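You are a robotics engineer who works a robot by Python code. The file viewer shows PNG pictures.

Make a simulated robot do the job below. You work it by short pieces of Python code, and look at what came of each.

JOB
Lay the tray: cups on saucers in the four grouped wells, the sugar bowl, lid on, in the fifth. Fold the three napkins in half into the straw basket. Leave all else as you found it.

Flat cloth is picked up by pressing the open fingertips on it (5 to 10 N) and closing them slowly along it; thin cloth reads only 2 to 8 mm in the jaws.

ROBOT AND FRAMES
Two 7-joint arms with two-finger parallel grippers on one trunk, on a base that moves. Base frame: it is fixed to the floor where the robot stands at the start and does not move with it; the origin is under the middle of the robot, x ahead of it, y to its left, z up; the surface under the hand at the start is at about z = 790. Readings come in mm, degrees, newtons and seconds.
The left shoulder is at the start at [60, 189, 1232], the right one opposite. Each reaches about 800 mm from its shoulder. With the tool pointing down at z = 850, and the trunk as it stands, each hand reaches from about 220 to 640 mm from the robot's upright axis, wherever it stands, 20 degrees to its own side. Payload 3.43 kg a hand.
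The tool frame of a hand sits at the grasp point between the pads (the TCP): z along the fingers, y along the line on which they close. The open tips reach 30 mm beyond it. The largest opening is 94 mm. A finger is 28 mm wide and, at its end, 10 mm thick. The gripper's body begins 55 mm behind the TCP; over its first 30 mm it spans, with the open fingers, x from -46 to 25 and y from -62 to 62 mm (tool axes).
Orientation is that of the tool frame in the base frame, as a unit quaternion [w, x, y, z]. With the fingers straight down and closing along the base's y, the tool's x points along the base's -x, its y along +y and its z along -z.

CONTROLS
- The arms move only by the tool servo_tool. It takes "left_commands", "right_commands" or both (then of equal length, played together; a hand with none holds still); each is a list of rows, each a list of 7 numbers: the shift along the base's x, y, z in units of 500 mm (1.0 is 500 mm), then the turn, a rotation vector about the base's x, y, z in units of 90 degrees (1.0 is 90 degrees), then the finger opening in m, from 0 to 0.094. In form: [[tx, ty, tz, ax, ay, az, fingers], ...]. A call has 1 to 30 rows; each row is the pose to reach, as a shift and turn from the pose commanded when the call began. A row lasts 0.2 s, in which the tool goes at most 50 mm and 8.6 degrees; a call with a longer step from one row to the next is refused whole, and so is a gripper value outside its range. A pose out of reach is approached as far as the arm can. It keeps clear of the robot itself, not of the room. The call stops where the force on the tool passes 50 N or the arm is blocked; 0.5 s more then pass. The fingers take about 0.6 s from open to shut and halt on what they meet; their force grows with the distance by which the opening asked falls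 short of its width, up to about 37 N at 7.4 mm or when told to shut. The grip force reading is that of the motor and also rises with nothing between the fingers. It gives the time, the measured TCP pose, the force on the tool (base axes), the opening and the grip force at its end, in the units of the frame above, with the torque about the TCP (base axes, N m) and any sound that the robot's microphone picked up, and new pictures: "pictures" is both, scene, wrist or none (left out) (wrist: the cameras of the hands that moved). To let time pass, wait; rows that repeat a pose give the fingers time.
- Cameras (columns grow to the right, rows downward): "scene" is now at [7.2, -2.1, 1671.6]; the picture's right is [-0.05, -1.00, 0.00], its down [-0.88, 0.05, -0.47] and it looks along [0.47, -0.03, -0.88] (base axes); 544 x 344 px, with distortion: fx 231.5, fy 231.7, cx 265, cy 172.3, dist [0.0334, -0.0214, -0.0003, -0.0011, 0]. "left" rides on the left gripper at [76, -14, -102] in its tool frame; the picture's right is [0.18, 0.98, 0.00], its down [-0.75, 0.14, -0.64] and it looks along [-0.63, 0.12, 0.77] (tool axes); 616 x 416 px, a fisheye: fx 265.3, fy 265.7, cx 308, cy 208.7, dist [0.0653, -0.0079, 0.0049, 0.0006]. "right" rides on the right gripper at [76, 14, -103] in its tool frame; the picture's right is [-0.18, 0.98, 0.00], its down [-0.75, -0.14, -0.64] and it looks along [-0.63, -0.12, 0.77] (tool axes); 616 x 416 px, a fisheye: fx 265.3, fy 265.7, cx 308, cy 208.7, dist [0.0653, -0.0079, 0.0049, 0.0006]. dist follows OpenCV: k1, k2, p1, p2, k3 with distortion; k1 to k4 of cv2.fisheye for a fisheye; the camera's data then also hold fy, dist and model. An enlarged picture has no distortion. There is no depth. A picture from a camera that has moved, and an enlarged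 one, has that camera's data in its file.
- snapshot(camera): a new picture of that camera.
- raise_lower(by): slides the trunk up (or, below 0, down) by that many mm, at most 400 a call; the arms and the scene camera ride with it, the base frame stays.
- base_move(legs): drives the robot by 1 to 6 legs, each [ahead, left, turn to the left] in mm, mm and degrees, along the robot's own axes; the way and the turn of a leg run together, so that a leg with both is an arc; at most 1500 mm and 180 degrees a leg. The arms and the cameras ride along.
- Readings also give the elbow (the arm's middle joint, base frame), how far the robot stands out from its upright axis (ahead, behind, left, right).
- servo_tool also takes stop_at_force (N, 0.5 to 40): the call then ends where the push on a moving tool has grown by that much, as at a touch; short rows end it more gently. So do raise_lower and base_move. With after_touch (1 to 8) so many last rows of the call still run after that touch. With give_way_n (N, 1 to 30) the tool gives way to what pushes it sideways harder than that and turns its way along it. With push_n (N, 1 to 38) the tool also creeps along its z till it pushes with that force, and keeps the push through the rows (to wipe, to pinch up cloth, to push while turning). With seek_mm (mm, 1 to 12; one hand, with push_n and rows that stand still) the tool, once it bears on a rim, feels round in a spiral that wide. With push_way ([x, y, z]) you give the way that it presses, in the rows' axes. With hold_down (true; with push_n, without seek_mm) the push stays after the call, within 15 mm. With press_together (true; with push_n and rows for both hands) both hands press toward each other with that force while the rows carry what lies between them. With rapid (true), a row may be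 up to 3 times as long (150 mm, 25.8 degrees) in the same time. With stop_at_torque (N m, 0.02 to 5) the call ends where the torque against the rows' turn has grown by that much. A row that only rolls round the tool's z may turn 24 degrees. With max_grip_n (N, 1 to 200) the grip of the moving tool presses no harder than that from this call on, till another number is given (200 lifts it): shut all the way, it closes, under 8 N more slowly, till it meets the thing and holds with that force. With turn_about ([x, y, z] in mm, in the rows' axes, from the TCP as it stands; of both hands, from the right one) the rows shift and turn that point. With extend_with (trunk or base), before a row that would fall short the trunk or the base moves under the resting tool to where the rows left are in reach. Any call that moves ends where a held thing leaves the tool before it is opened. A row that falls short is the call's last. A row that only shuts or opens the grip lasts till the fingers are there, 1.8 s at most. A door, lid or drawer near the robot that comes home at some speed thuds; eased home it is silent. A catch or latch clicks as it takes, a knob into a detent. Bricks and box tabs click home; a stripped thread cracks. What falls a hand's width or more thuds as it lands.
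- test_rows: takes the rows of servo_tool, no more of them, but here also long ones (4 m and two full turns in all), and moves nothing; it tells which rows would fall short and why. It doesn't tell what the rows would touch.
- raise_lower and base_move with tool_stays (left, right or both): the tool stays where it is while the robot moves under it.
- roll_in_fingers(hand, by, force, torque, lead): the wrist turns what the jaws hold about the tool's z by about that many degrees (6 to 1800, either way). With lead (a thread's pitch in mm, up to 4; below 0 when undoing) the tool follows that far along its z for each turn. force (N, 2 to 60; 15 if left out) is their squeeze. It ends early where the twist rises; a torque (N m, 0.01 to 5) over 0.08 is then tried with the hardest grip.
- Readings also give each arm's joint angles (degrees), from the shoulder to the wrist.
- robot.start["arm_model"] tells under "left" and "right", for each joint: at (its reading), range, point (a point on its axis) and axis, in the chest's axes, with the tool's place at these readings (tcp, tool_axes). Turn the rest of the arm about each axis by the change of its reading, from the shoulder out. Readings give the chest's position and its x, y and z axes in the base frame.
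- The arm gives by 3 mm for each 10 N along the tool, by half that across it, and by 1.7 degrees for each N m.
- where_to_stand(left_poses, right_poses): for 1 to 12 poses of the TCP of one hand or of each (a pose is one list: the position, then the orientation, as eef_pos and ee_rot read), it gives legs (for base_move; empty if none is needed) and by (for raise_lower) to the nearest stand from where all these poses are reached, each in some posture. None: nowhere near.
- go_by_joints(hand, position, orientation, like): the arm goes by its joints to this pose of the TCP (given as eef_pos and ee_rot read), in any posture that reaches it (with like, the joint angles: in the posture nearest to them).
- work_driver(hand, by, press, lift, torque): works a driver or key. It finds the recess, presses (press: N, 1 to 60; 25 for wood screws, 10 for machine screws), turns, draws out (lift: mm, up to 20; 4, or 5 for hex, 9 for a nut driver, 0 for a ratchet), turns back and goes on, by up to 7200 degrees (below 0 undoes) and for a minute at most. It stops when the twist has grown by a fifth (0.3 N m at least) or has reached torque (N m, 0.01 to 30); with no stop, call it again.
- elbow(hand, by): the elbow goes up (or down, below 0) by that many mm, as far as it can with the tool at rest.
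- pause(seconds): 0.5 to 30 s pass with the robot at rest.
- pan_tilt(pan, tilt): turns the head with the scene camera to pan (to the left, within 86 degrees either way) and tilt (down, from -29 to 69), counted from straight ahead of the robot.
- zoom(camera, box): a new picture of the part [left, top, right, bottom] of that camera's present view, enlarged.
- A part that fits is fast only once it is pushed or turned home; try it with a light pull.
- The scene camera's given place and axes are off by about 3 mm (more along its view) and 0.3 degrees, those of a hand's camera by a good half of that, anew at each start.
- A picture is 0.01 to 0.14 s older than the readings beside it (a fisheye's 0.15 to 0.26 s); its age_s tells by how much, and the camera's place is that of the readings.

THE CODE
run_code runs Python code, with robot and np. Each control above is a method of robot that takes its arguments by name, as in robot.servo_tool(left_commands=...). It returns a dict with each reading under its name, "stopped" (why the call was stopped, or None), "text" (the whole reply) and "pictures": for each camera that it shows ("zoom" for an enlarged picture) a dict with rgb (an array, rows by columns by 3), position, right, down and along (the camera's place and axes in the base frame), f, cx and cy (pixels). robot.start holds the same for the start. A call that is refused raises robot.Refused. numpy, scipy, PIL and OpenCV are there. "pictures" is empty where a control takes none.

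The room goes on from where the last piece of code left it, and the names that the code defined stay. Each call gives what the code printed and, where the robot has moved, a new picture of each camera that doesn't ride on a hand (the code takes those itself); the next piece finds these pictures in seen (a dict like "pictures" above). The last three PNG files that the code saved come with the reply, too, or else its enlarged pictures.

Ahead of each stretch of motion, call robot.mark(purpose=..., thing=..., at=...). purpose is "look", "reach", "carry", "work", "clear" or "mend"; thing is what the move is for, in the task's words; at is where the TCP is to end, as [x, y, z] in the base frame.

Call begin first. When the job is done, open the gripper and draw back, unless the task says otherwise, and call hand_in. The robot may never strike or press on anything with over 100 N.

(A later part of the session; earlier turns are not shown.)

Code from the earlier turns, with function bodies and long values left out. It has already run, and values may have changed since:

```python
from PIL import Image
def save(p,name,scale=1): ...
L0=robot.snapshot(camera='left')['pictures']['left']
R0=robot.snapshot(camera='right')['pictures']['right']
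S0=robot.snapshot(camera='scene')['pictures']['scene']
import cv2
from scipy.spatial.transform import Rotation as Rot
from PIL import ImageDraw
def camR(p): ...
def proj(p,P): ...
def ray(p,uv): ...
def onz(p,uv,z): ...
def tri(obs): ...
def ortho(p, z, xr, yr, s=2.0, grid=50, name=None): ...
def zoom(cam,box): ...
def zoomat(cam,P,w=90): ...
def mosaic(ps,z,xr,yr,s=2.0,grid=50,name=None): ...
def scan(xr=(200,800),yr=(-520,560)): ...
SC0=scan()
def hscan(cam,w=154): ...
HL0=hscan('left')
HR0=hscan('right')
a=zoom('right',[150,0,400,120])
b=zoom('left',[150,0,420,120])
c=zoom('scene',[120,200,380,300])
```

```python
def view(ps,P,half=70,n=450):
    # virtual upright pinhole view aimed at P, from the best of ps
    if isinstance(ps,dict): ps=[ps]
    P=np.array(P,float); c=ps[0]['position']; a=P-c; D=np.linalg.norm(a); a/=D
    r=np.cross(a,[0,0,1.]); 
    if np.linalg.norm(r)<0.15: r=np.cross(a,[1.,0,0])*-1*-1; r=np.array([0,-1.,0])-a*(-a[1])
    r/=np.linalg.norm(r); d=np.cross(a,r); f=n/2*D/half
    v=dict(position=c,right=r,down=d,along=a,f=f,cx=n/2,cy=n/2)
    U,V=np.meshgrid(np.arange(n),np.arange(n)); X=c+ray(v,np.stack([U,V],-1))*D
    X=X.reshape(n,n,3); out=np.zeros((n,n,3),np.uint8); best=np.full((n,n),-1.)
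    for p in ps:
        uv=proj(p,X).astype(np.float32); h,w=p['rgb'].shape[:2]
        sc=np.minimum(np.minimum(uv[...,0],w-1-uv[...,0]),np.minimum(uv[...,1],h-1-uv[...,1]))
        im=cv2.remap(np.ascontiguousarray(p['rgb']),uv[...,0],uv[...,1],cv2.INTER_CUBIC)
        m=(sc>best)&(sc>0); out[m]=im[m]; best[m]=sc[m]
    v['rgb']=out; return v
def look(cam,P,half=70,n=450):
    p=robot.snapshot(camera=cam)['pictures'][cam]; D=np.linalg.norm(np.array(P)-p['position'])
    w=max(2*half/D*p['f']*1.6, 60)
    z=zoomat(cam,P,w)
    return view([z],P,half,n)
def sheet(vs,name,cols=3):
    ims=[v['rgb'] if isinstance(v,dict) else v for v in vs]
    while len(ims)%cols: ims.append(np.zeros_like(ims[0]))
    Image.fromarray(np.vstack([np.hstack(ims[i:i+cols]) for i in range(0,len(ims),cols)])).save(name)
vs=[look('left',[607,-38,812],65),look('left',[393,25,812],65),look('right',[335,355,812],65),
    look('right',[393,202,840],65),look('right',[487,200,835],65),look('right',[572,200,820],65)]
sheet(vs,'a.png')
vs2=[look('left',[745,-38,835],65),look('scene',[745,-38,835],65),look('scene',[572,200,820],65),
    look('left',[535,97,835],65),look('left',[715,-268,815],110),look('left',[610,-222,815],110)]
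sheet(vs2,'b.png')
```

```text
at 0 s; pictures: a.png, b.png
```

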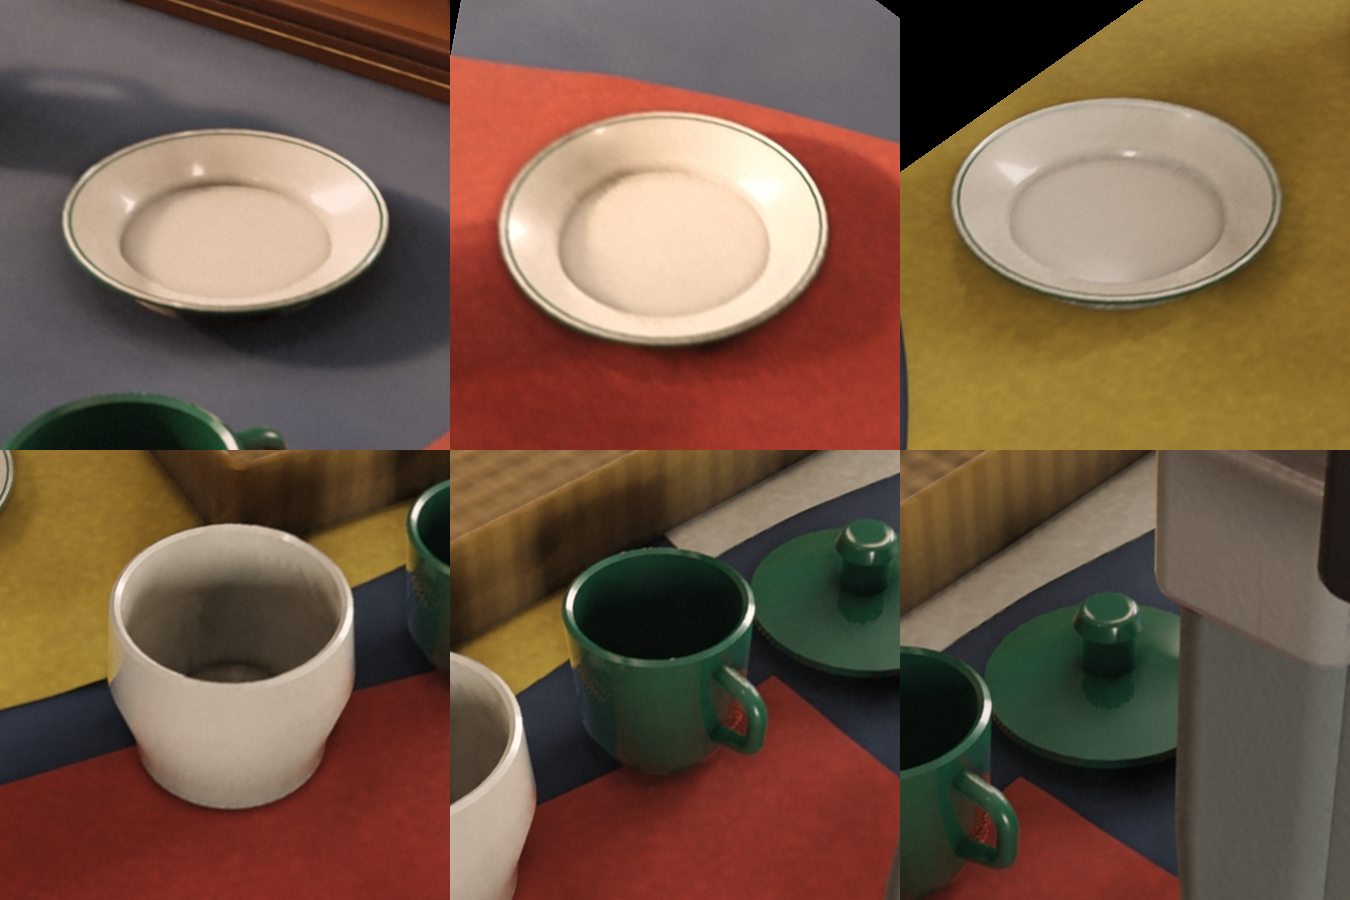

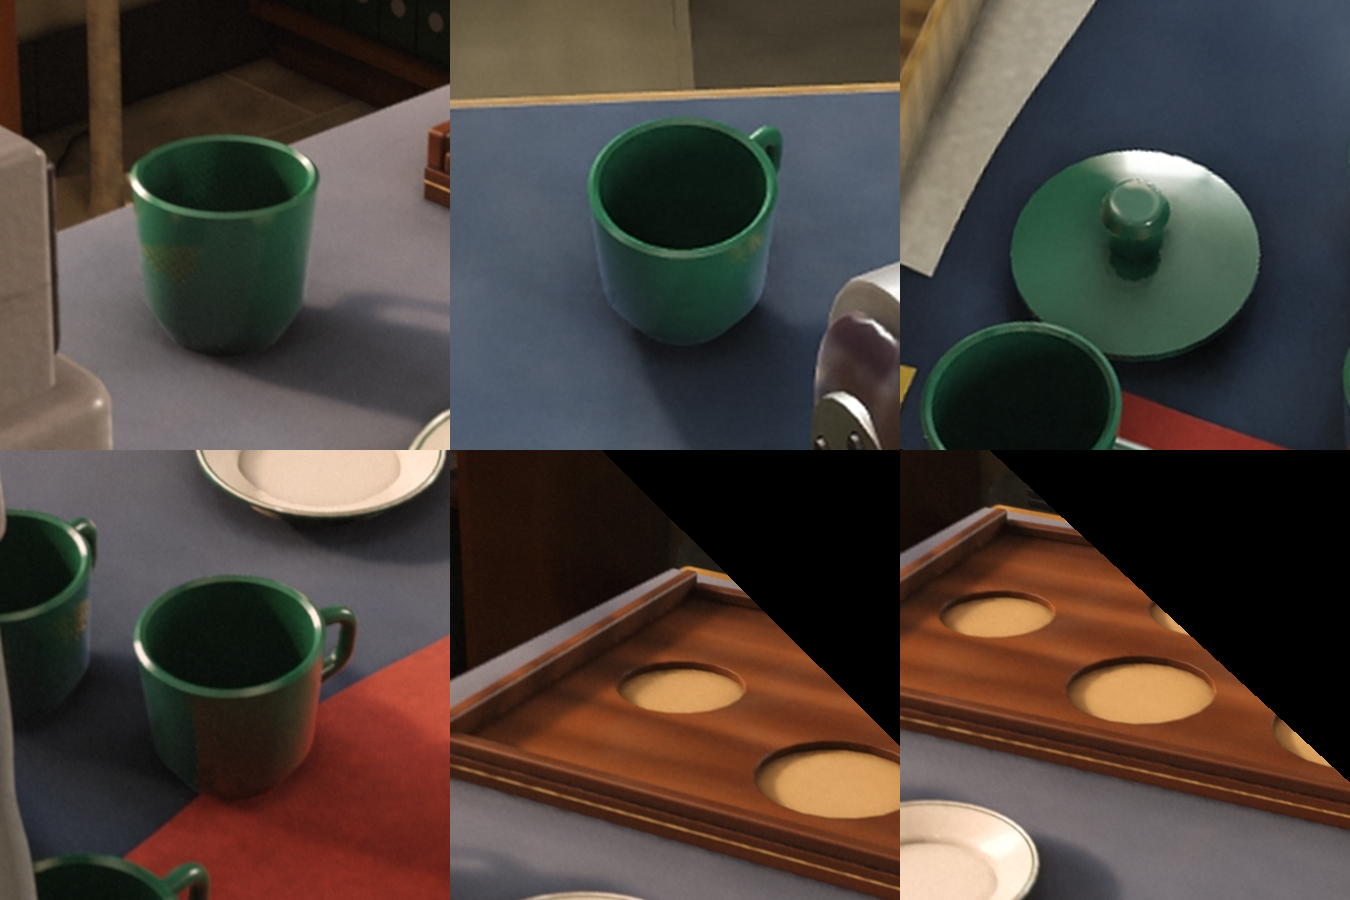

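```python
from scipy.optimize import least_squares
from scipy.ndimage import map_coordinates, gaussian_filter
CP={'scene':S0['position'],'left':L0['position'],'right':R0['position']}
def mp(c,r): return np.array([900-r/1.4,540-c/1.4,803.])
def tri3(obs):
    A=np.zeros((3,3));b=np.zeros(3)
    for cam,(c,r) in obs.items():
        d=mp(c,r)-CP[cam]; d/=np.linalg.norm(d); M=np.eye(3)-np.outer(d,d); A+=M; b+=M@CP[cam]
    return np.linalg.solve(A,b).round(1)
O={'S1':dict(scene=(258.5,786),left=(260,785.5),right=(222,788)),
'S2':dict(scene=(723.5,701),left=(736,701),right=(707.5,697.5)),
'S3':dict(scene=(816,398),left=(831.5,393.5),right=(801.5,382)),
'B':dict(scene=(457,667),left=(508.5,679),right=(384,663)),
'C1':dict(scene=(462,540),right=(394,520),left=(506,535)),
'C2':dict(scene=(616,474),left=(680,464)),
'C4':dict(scene=(814,153),left=(901,112)),
'lid':dict(scene=(479,454),right=(453,443)),
'knob':dict(scene=(471,431),right=(421,404)),
'W_fl':dict(scene=(1072,409),left=(1084,410),right=(1065,395)),
'rednl':dict(scene=(451,872),left=(445,865),right=(437,871)),
'rednr':dict(scene=(801,902),left=(791,897),right=(792,899)),
'ynr':dict(scene=(419,892),left=(413,885),right=(405,892)),
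'basket_nr_top':dict(scene=(361,623),left=(385,624),right=(296,617)),
'basket_nl_top':dict(scene=(108,626),left=(112,626),right=(14,620)),
'tray_nl_top':dict(left=(1007,643),right=(984,631)),
}
for k,v in O.items(): print(k,tri3(v), tri3({a:b for a,b in v.items() if a!='scene'}) if 'left' in v and 'right' in v else '')
def circ(c,n=120,a0=0,a1=360):
    t=np.radians(np.linspace(a0,a1,n,endpoint=False)); return np.stack([c[0]+c[3]*np.cos(t),c[1]+c[3]*np.sin(t),np.full(n,c[2])],-1)
def edges(v,c,rng=4.0,sign=0,a0=0,a1=360,n=120):
    # edge points near circle c, searching radially in its plane
    t=np.radians(np.linspace(a0,a1,n,endpoint=False)); rs=np.arange(-rng,rng+.01,0.1)
    P=np.stack([c[0]+(c[3]+rs[None])*np.cos(t)[:,None],c[1]+(c[3]+rs[None])*np.sin(t)[:,None],np.full((n,len(rs)),c[2])],-1)
    uv=proj(v,P); im=gaussian_filter(v['rgb'].astype(float),(1,1,0))
    prof=np.stack([map_coordinates(im[...,k],[uv[...,1],uv[...,0]],order=1) for k in range(3)],-1)
    g=np.gradient(prof,axis=1)
    s=np.linalg.norm(g,axis=-1) if sign==0 else sign*g.sum(-1)
    j=s[:,1:-1].argmax(1)+1
    return uv[np.arange(n),j]
def fitc(obs,c0,free=(0,1,2,3)):
    c0=np.array(c0,float); free=list(free)
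    def res(x):
        c=c0.copy(); c[free]=x
        return np.concatenate([np.hypot(*(onz(v,uv,c[2])[:,:2]-c[:2]).T)-c[3] for v,uv in obs])
    r=least_squares(res,c0[free],loss='cauchy',f_scale=0.4); c=c0.copy(); c[free]=r.x
    return c,float(np.median(np.abs(res(r.x))))
def fit(vs,c0,free=(0,1,2,3),sign=0,rngs=(5,3,1.5),a0=0,a1=360):
    c=np.array(c0,float)
    for rg in rngs:
        obs=[(v,edges(v,c,rg,sign,a0,a1)) for v in vs]; c,e=fitc(obs,c,free)
    return c.round(1),round(e,2)
def drawc(v,cs,col=(255,0,0)):
    im=np.ascontiguousarray(v['rgb']).copy()
    for c in cs:
        for u,w in proj(v,circ(c,72)): cv2.circle(im,(int(round(u)),int(round(w))),1,col,-1)
    return im
```

```text
S1 [334.3 351.2 822.8] [335.6 352.8 824.7]
S2 [395.3  26.9 816.7] [395.7  30.2 819. ]
S3 [606.4 -37.6 818.7] [605.  -33.9 821.2]
B [397.3 203.3 863.3] [398.1 206.3 865.1]
C1 [484.1 201.8 858.5] [484.5 205.1 860. ]
C2 [532.7  94.7 849.6] 
C4 [747.6 -39.4 850.3] 
lid [554.6 190.7 834.5] 
knob [554.9 190.4 858.4] 
W_fl [ 601.9 -219.   813.4] [ 598.3 -212.4  817.7]
rednl [279.  221.5 804.7] [280.2 223.8 807. ]
rednr [257.7 -28.8 799.7] [258.5 -25.8 802.2]
ynr [264.6 244.3 804.6] [265.7 246.3 806.8]
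basket_nr_top [433.5 271.8 849.5] [434.1 274.5 850.7]
basket_nl_top [428.3 435.9 856.7] [429.6 436.9 857.1]
tray_nl_top [ 438.2 -157.5  818.1] [ 438.2 -157.5  818.1]
at 0 s; pictures: none, as the robot has not moved
```

```python
G={}
ims=[]
def do(name,cams,c0,half=65,**k):
    vs=[look(c,c0[:3],half) for c in cams]
    # per-view fit at fixed z to remove bad start, then joint
    obs=[]
    for v in vs:
        c,e=fit([v],c0,free=(0,1,3),rngs=(7,4,2),**k); obs.append((v,edges(v,c,1.5,k.get('sign',0))))
        print(' ',name,c,e)
        ims.append(drawc(v,[c]))
    c,e=fitc(obs,c0); print(name,c.round(1),round(e,2)); G[name]=c; return vs
VS1=do('S1',['scene','left','right'],[335,352,822,47],sign=-1)
VS2=do('S2',['scene','left','right'],[395,28,819,47],sign=-1)
VS3=do('S3',['scene','left','right'],[605,-35,820,47],sign=-1)
sheet(ims,'a.png');ims=[]
VB=do('B',['scene','left','right'],[397,204,864,34])
VC1=do('C1',['scene','right'],[484,203,859,26.5])
VC2=do('C2',['scene','left'],[530,97,854,26.5])
VC4=do('C4',['scene','left'],[745,-37,853,26.5])
sheet(ims,'b.png');ims=[]
```

```text
S1 [331.4 347.7 822.   46.6] 0.1
  S1 [340.2 352.8 822.   44.8] 0.35
  S1 [332.9 358.  822.   47.6] 0.3
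S1 [330.7 345.2 831.8  46.1] 1.82
  S2 [393.7  22.3 819.   45.9] 0.26
  S2 [395.5  30.  819.   46.4] 0.13
  S2 [397.1  30.9 819.   46.5] 0.4
S2 [395.4  31.2 820.3  46.1] 0.55
  S3 [604.  -42.1 820.   47. ] 0.12
  S3 [603.5 -33.4 820.   46.3] 0.2
  S3 [609.3 -33.4 820.   47.3] 0.1
S3 [609.5 -41.8 813.   47.3] 0.59
  B [395.7 199.  864.   32.2] 0.31
  B [400.3 204.4 864.   31.8] 0.32
  B [397.5 207.2 864.   32.5] 0.28
B [397.1 204.8 866.1  32.2] 1.36
  C1 [483.2 197.9 859.   25. ] 0.33
  C1 [486.4 206.5 859.   25. ] 0.29
C1 [476.6 195.  871.3  24.1] 0.37
  C2 [532.   94.3 854.   24.9] 0.29
  C2 [531.9  98.3 854.   23.1] 0.42
C2 [534.8  94.7 848.8  24.5] 0.42
  C4 [744.2 -39.9 853.   24. ] 0.09
  C4 [742.1 -35.2 853.   23.4] 0.25
C4 [747.6 -40.  849.3  24. ] 0.17
at 0 s; pictures: a.png, b.png
```

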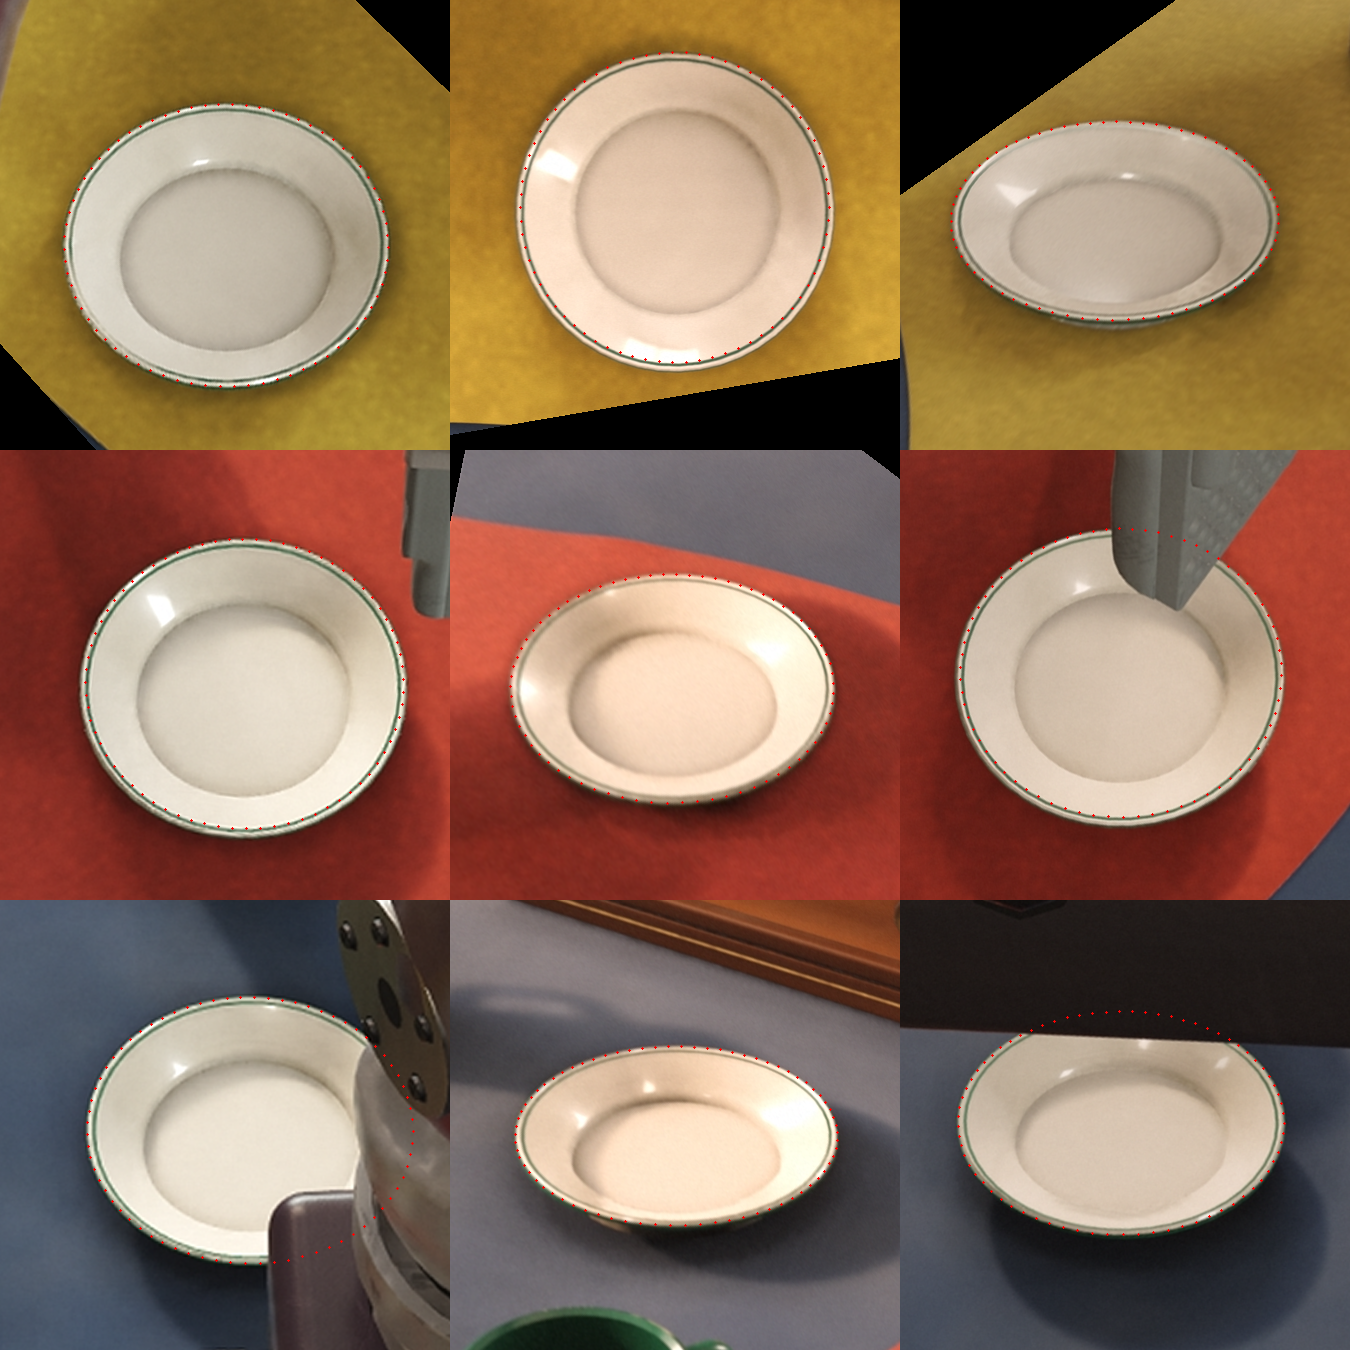

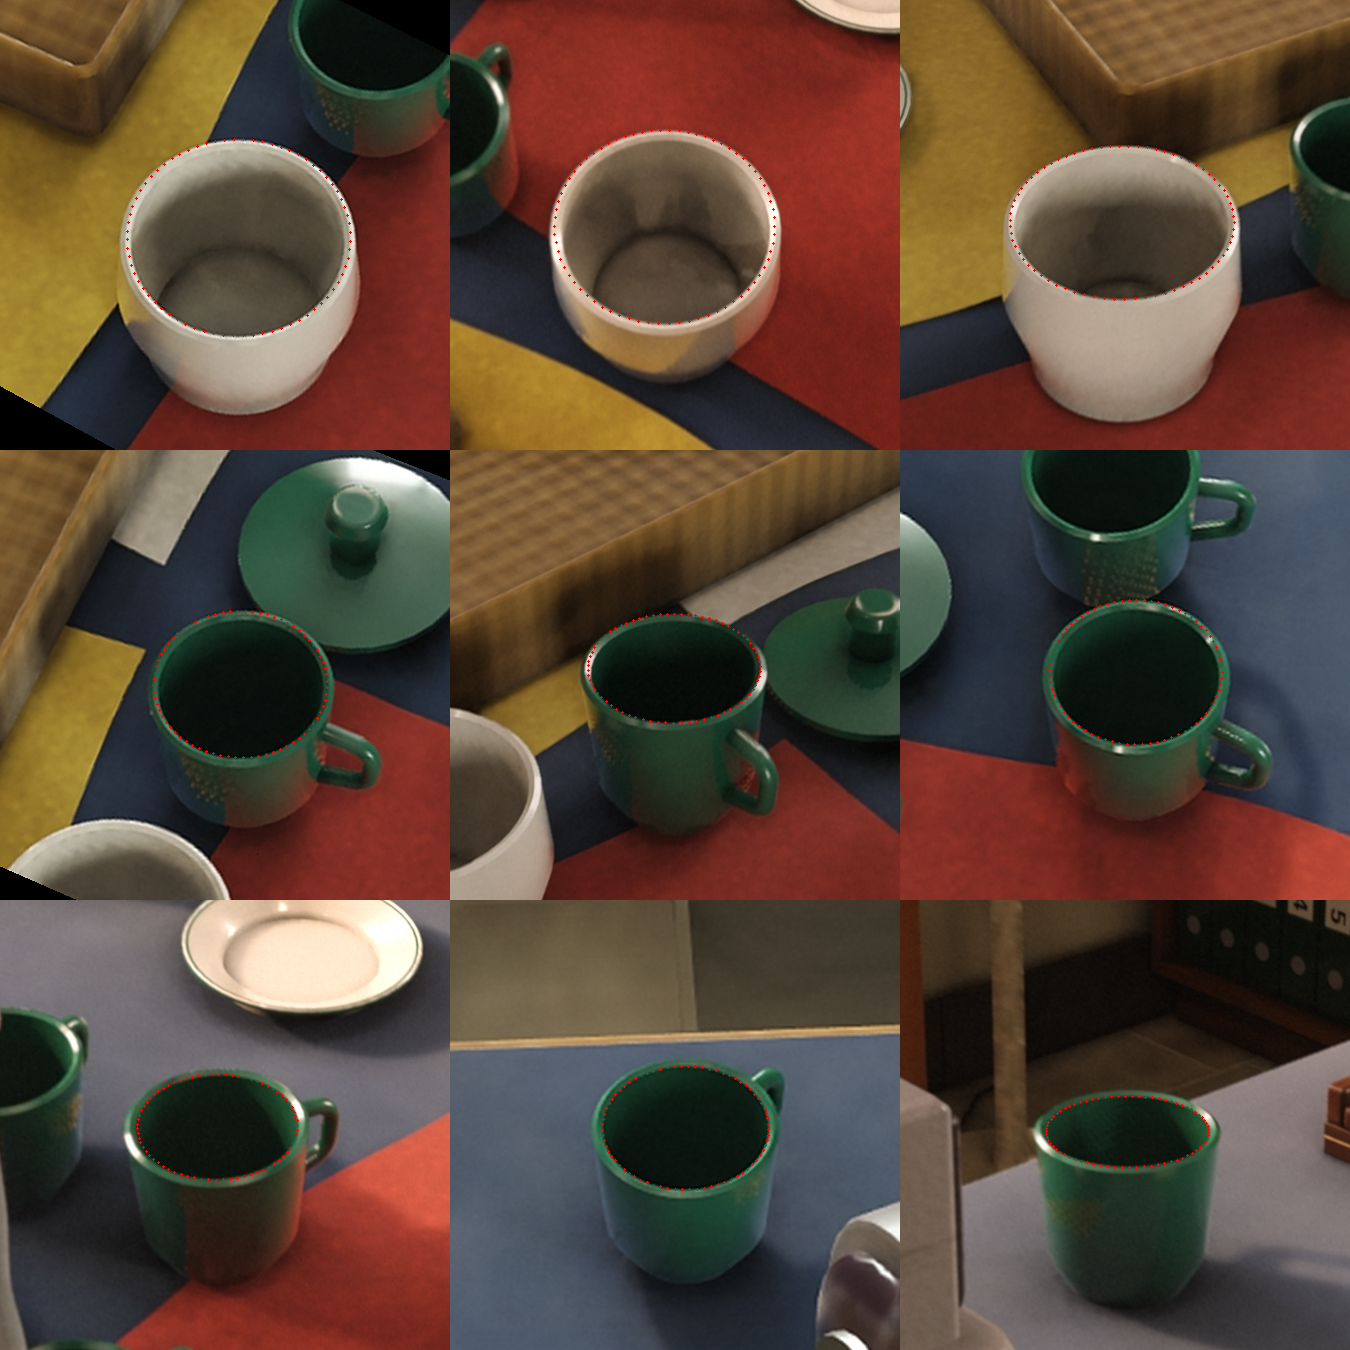

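```python
v=look('left',[603.5,-33.4,815],55,900)
c,e=fit([v],[603.5,-33.4,820,46.5],free=(0,1,3),sign=-1,rngs=(2,1.5),a0=-120,a1=30); print(c,e)
c=np.array([603.5,-33.4,820,46.5])
ci,e=fit([v],[603.5,-33.4,810,30],free=(2,3),rngs=(4,2,1.5)); print('floor',ci,e)
save(v,'a.png')
v2=look('right',[332.9,358,815],55,900); save(v2,'b.png')
v3=look('left',[600,-215,812],75,900); save(v3,'c.png')
print(v['along'],v2['along'],v3['along'])
for vv,C in ((v,[603.5,-33.4,820]),(v2,[332.9,358,822])): print(proj(vv,C))
```

```text
[604.1 -33.7 820.   45.8] 0.09
floor [603.5 -33.4 808.7  31.6] 0.65
[ 0.49801129 -0.66192308 -0.56021655] [ 0.12527408  0.78118674 -0.61159929] [ 0.39406515 -0.79937663 -0.45355227]
[450.         415.93699135]
[450.         404.32202482]
at 0 s; pictures: a.png, b.png, c.png
```

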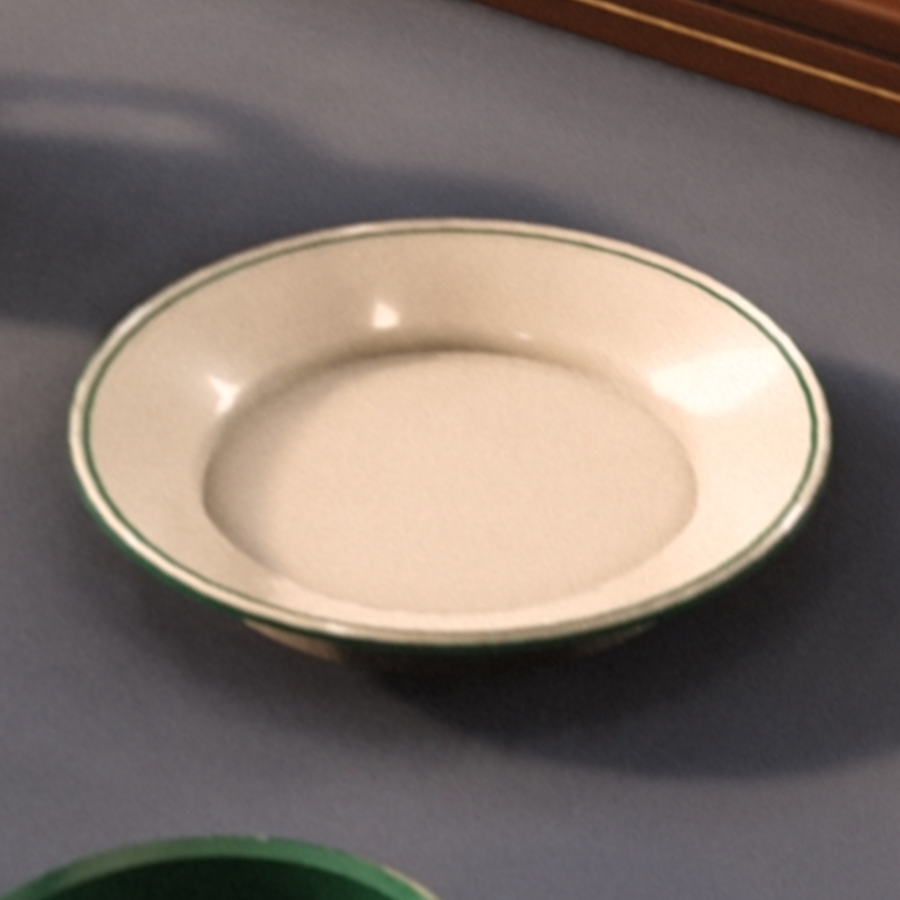

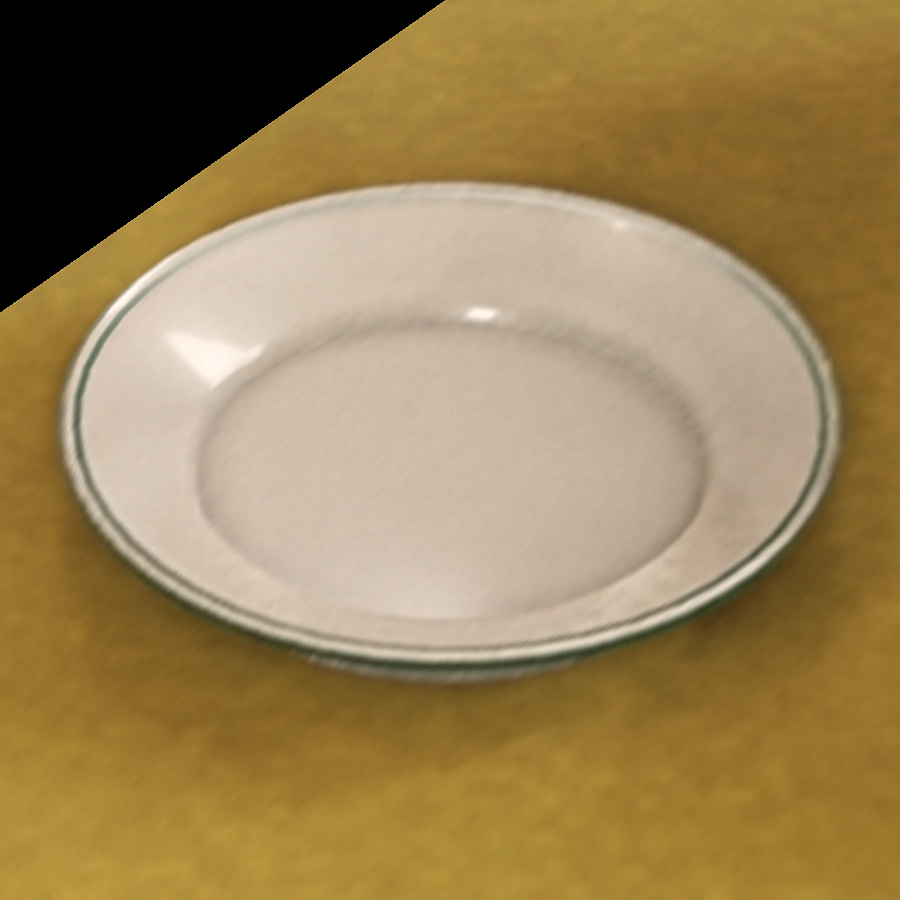

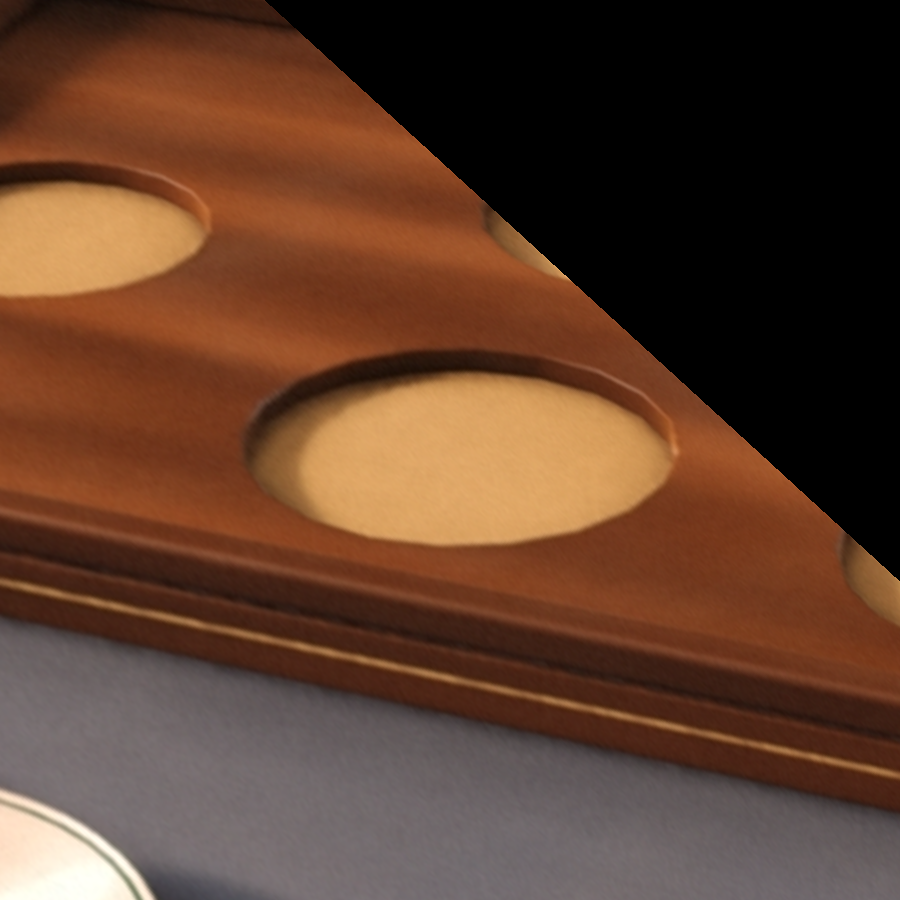

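```python
a=zoom('scene',[150,215,240,260]); b=zoom('scene',[280,205,370,250])
sheet([a['rgb'],b['rgb']],'a.png',cols=2)
f1=look('right',[342.5,-73+47,1038.8-15],35,600); f2=look('right',[342.5,-73-47,1038.8-15],35,600)
sheet([f1,f2],'b.png',cols=2)
# saucer width from the scene camera: lateral silhouettes
for nm,C in (('S1',[331.4,347.7,822]),('S2',[393.7,22.3,821]),('S4',[742,98,820])):
    v=look('scene',C,55,880)
    g=v['rgb'].astype(float)
    c,e=fit([v],C+[46.5],free=(0,1,3),sign=-1,rngs=(4,2,1.5))
    u0,v0=proj(v,c[:3]); r0=int(v0+6)
    row=g[r0-6:r0+7].mean(0).sum(-1)
    gr=np.gradient(gaussian_filter(row,1))
    l=int(u0-372); r=int(u0+372)
    il=l-25+np.argmax(gr[l-25:l+12]); ir=r-12+np.argmin(gr[r-12:r+25])
    D=np.linalg.norm(c[:3]-v['position'])
    print(nm,c,e,(ir-il)*D/v['f'])
    print(row[il-12:il+30:2].round(0))
```

```text
S1 [331.4 347.7 822.   46.6] 0.1 92.875
[222. 220. 233. 275. 341. 428. 551. 665. 662. 526. 362. 276. 335. 503.
 644. 678. 655. 641. 641. 640. 636.]
S2 [393.   22.4 821.   45.7] 0.24 93.09643864191305
[151. 144. 135. 153. 193. 290. 407. 527. 603. 618. 534. 400. 271. 239.
 363. 540. 623. 648. 629. 615. 616.]
S4 [742.6  98.2 820.   47. ] 0.16 93.2837129027435
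[227. 214. 191. 195. 228. 312. 421. 531. 597. 637. 657. 617. 532. 440.
 376. 388. 487. 602. 663. 671. 668.]
at 0 s; pictures: a.png, b.png
```

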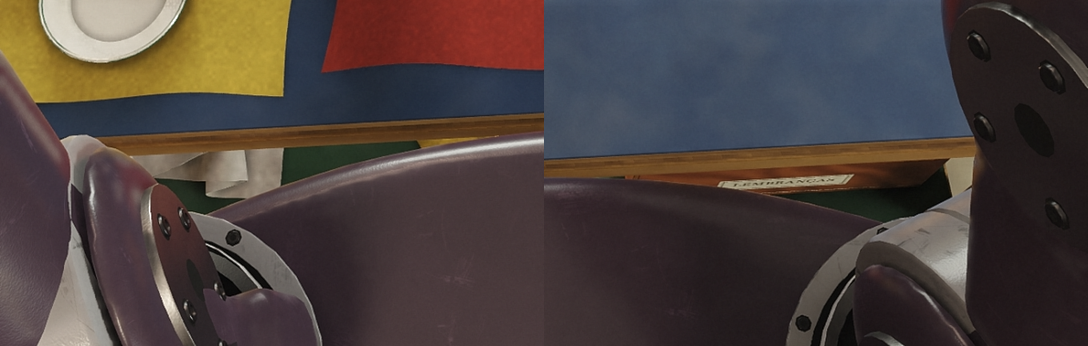

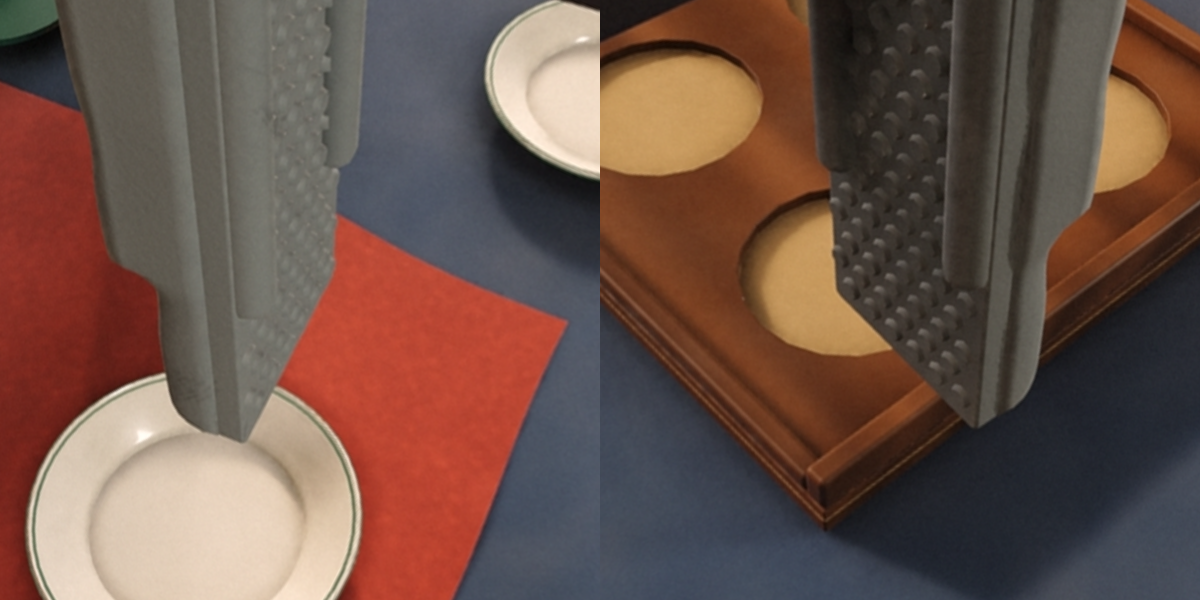

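```python
AM=robot.start['arm_model']
def fk(h,q,pts=False):
    m=AM[h]; R=np.eye(3); t=np.zeros(3); J=[]
    for i in range(7):
        a=np.array(m['axis'][i]); p=np.array(m['point'][i])
        J.append(R@p+t)
        Ri=Rot.from_rotvec(a/np.linalg.norm(a)*np.radians(q[i]-m['at'][i])).as_matrix()
        t=t+R@(p-Ri@p); R=R@Ri
    P=R@np.array(m['tcp'])+t; T=R@np.array(m['tool_axes']).T
    return (P,T,np.array(J)) if pts else (P,T)
def ik(h,P,T,chest=(1.7,1,1237),q0=None,yaw=0,margin=2):
    m=AM[h]; rg=np.array(m['range']); lo=rg[:,0]+margin; hi=rg[:,1]-margin
    Z=Rot.from_euler('z',yaw,degrees=True).as_matrix()
    P=Z.T@(np.array(P,float)-chest); T=Z.T@T
    q0=np.clip(np.array(m['at'] if q0 is None else q0,float),lo+.1,hi-.1)
    def res(q):
        p,t=fk(h,q); return np.concatenate([p-P,200*Rot.from_matrix(t@T.T).as_rotvec(),0.002*(q-q0)])
    r=least_squares(res,q0,bounds=(lo,hi),max_nfev=80)
    return r.x,np.linalg.norm(r.fun[:6])
DOWN=np.array([[-1,0,0],[0,1,0],[0,0,-1.]]).T
def ori(yaw=0,lean=0,roll=0,spin=0):
    # yaw: heading of the hand (deg, left +); lean: tips point ahead by that much; roll: tips to the hand's left
    return (Rot.from_euler('z',yaw,degrees=True)*Rot.from_euler('y',-lean,degrees=True)*Rot.from_euler('x',roll,degrees=True)).as_matrix()@DOWN@Rot.from_euler('z',spin,degrees=True).as_matrix()
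print(ori(0,30)[:,2])
items=dict(S1=(335,353,812),S2=(395,30,812),S3=(606,-34,812),S4=(744,105,812),C1=(486,204,825),C2=(532,100,825),C3=(601,120,825),C4=(745,-34,825),B=(398,205,835),lid=(556,193,832),
 W1=(497,-222,818),W2=(503,-326,818),W3=(600,-213,818),W4=(607,-318,818),W5=(712,-260,840),W5lid=(712,-260,890))
def minlean(h,tip,chest):
    sh=np.array([chest[0]+58,chest[1]+(189 if h=='left' else -189)])
    yaw=np.degrees(np.arctan2(tip[1]-sh[1],tip[0]-sh[0]))
    for lean in range(0,70,4):
        T=ori(yaw,lean); P=np.array(tip)-30*T[:,2]
        q,e=ik(h,P,T,chest)
        if e<1: return lean
    return None
for ch in [(2,0,1237),(2,0,1137),(2,150,1237),(2,150,1137),(2,150,1087)]:
    print(ch,{k:minlean('right',v,ch) for k,v in items.items()})
# desk edge on the left
print(onz(S0,[[108,305],[96,344],[147,115]],803))
```

```text
[ 0.5        0.        -0.8660254]
(2, 0, 1237) {'S1': 12, 'S2': 0, 'S3': 4, 'S4': None, 'C1': 4, 'C2': 0, 'C3': 16, 'C4': 44, 'B': 0, 'lid': 16, 'W1': 0, 'W2': 0, 'W3': 0, 'W4': 4, 'W5': 24, 'W5lid': 20}
(2, 0, 1137) {'S1': 8, 'S2': 0, 'S3': 4, 'S4': 48, 'C1': 4, 'C2': 0, 'C3': 12, 'C4': 32, 'B': 0, 'lid': 12, 'W1': 0, 'W2': 0, 'W3': 0, 'W4': 4, 'W5': 20, 'W5lid': 20}
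(2, 150, 1237) {'S1': 0, 'S2': 0, 'S3': 0, 'S4': 44, 'C1': 0, 'C2': 0, 'C3': 4, 'C4': 36, 'B': 0, 'lid': 0, 'W1': 0, 'W2': 0, 'W3': 4, 'W4': 12, 'W5': 36, 'W5lid': 28}
(2, 150, 1137) {'S1': 0, 'S2': 0, 'S3': 0, 'S4': 32, 'C1': 0, 'C2': 0, 'C3': 4, 'C4': 28, 'B': 0, 'lid': 0, 'W1': 0, 'W2': 0, 'W3': 4, 'W4': 12, 'W5': 28, 'W5lid': 24}
(2, 150, 1087) {'S1': 0, 'S2': 0, 'S3': 4, 'S4': 28, 'C1': 0, 'C2': 0, 'C3': 4, 'C4': 24, 'B': 0, 'lid': 4, 'W1': 0, 'W2': 0, 'W3': 4, 'W4': 12, 'W5': 24, 'W5lid': 28}
[[ 16.45021265 502.28755111 803.        ]
 [-86.15576229 511.75296536 803.        ]
 [820.18828828 528.53872755 803.        ]]
at 0 s; pictures: none, as the robot has not moved
```

```python
def q2R(q): return Rot.from_quat([q[1],q[2],q[3],q[0]]).as_matrix()
def R2q(R): x,y,z,w=Rot.from_matrix(R).as_quat(); return [w,x,y,z]
st=robot.start
P=np.array(st['right_eef_pos']);T=q2R(st['right_ee_rot'])
def tool2w(x): return P+np.asarray(x,float)@T.T
out=[]
for f,s in ((f1,1),(f2,-1)):
    im=f['rgb'].copy()
    for x in (14,-14):
        for z in (30,15,0):
            u,v=proj(f,tool2w([x,47*s,z])); cv2.circle(im,(int(u),int(v)),3,(255,0,0),-1); print(s,x,z,round(u),round(v))
    out.append(im)
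sheet(out,'a.png',2)
ims=[]
for nm,C,cams in (('W1',[497,-222,812],['scene']),('W2',[503,-326,812],['scene']),('W3',[600,-213,812],['scene','left','right']),('W4',[607,-318,812],['scene']),('W5',[712,-260,812],['left','scene'])):
    for cam in cams:
        v=look(cam,C,60); c,e=fit([v],C+[36 if nm!='W5' else 31],free=(0,1,3),rngs=(9,5,2)); print(nm,cam,c,e); ims.append(drawc(v,[c]))
v=look('scene',[600,115,854],60); c,e=fit([v],[600,114,854,24],free=(0,1,3),rngs=(4,2)); print('C3',c,e); ims.append(drawc(v,[c]))
sheet(ims,'b.png')
```

```text
1 14 30 252 460
1 14 15 248 396
1 14 0 243 320
1 -14 30 340 287
1 -14 15 344 216
1 -14 0 348 131
-1 14 30 370 449
-1 14 15 376 375
-1 14 0 383 288
-1 -14 30 231 308
-1 -14 15 226 230
-1 -14 0 221 141
W1 scene [ 496.1 -229.8  812.    36.7] 0.22
W2 scene [ 503.  -334.4  812.    36.7] 0.19
W3 scene [ 601.6 -223.4  812.    36.7] 0.3
W3 left [ 599.9 -218.2  812.    36. ] 0.26
W3 right [ 605.9 -215.6  812.    34.6] 0.59
W4 scene [ 608.5 -328.   812.    36.7] 0.13
W5 left [ 709.1 -264.1  812.    31. ] 0.3
W5 scene [ 712.6 -269.   812.    31.7] 0.53
C3 [602.3 115.2 854.   24. ] 0.09
at 0 s; pictures: a.png, b.png
```

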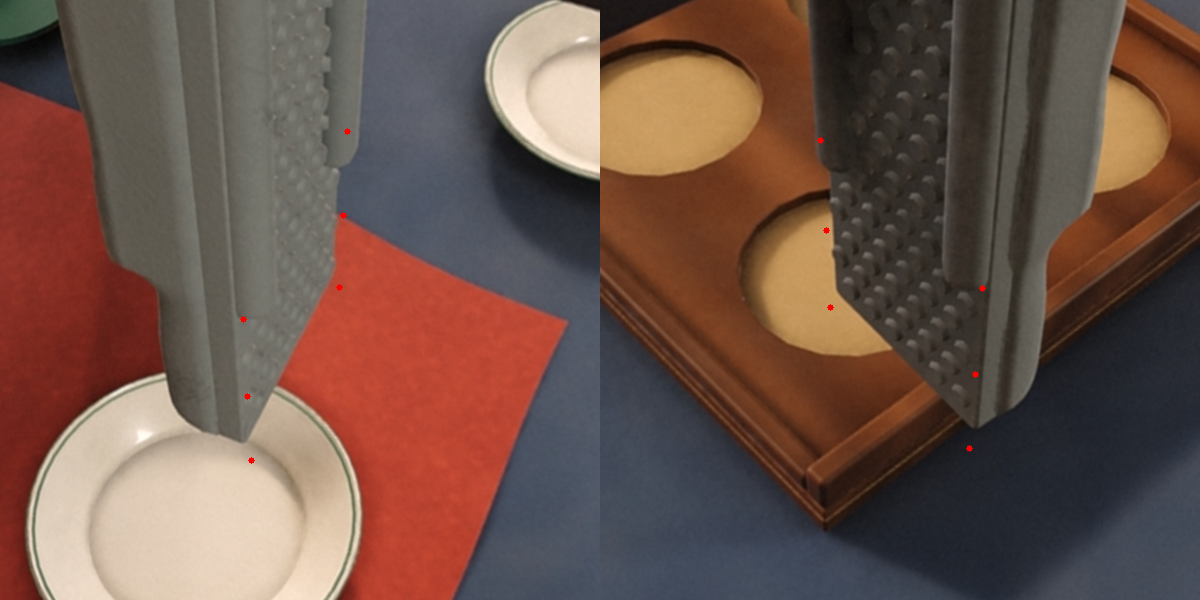

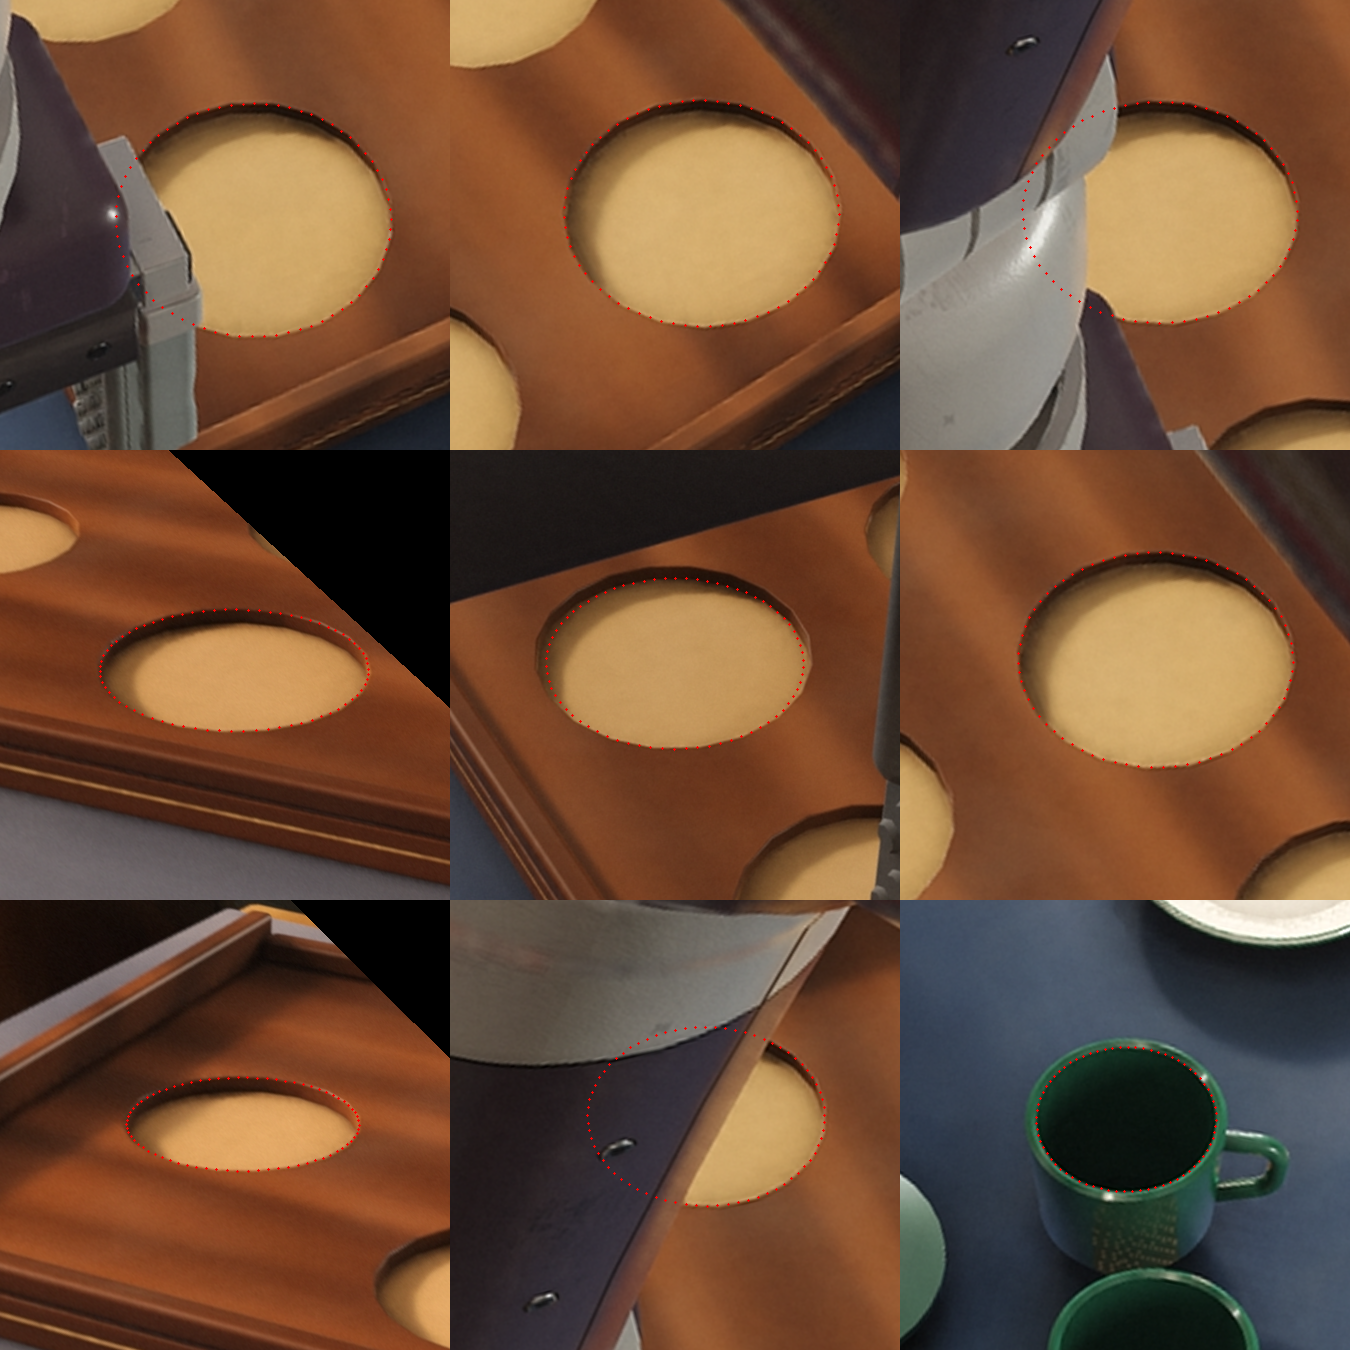

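```python
P=np.array(st['left_eef_pos']);T=q2R(st['left_ee_rot'])
g1=look('left',tool2w([0,47,15]),35,600); g2=look('left',tool2w([0,-47,15]),35,600)
out=[]
for f,s in ((g1,1),(g2,-1)):
    im=f['rgb'].copy()
    for x in (14,-14):
        for z in (30,15,0):
            u,v=proj(f,tool2w([x,47*s,z])); cv2.circle(im,(int(u),int(v)),3,(255,0,0),-1); print(s,x,z,round(u),round(v))
    out.append(im)
sheet(out,'a.png',2)
for h,p in (('left',L0),('right',R0)):
    P=np.array(st[h+'_eef_pos']);T=q2R(st[h+'_ee_rot']); print(h,T.T@(p['position']-P))
```

```text
1 14 30 226 449
1 14 15 220 374
1 14 0 214 287
1 -14 30 368 310
1 -14 15 373 232
1 -14 0 379 142
-1 14 30 345 459
-1 14 15 349 395
-1 14 0 355 319
-1 -14 30 259 286
-1 -14 15 256 214
-1 -14 0 252 130
left [  75.54100109  -14.7994525  -101.42949945]
right [  76.49029819   14.22545149 -103.2451491 ]
at 0 s; pictures: a.png
```

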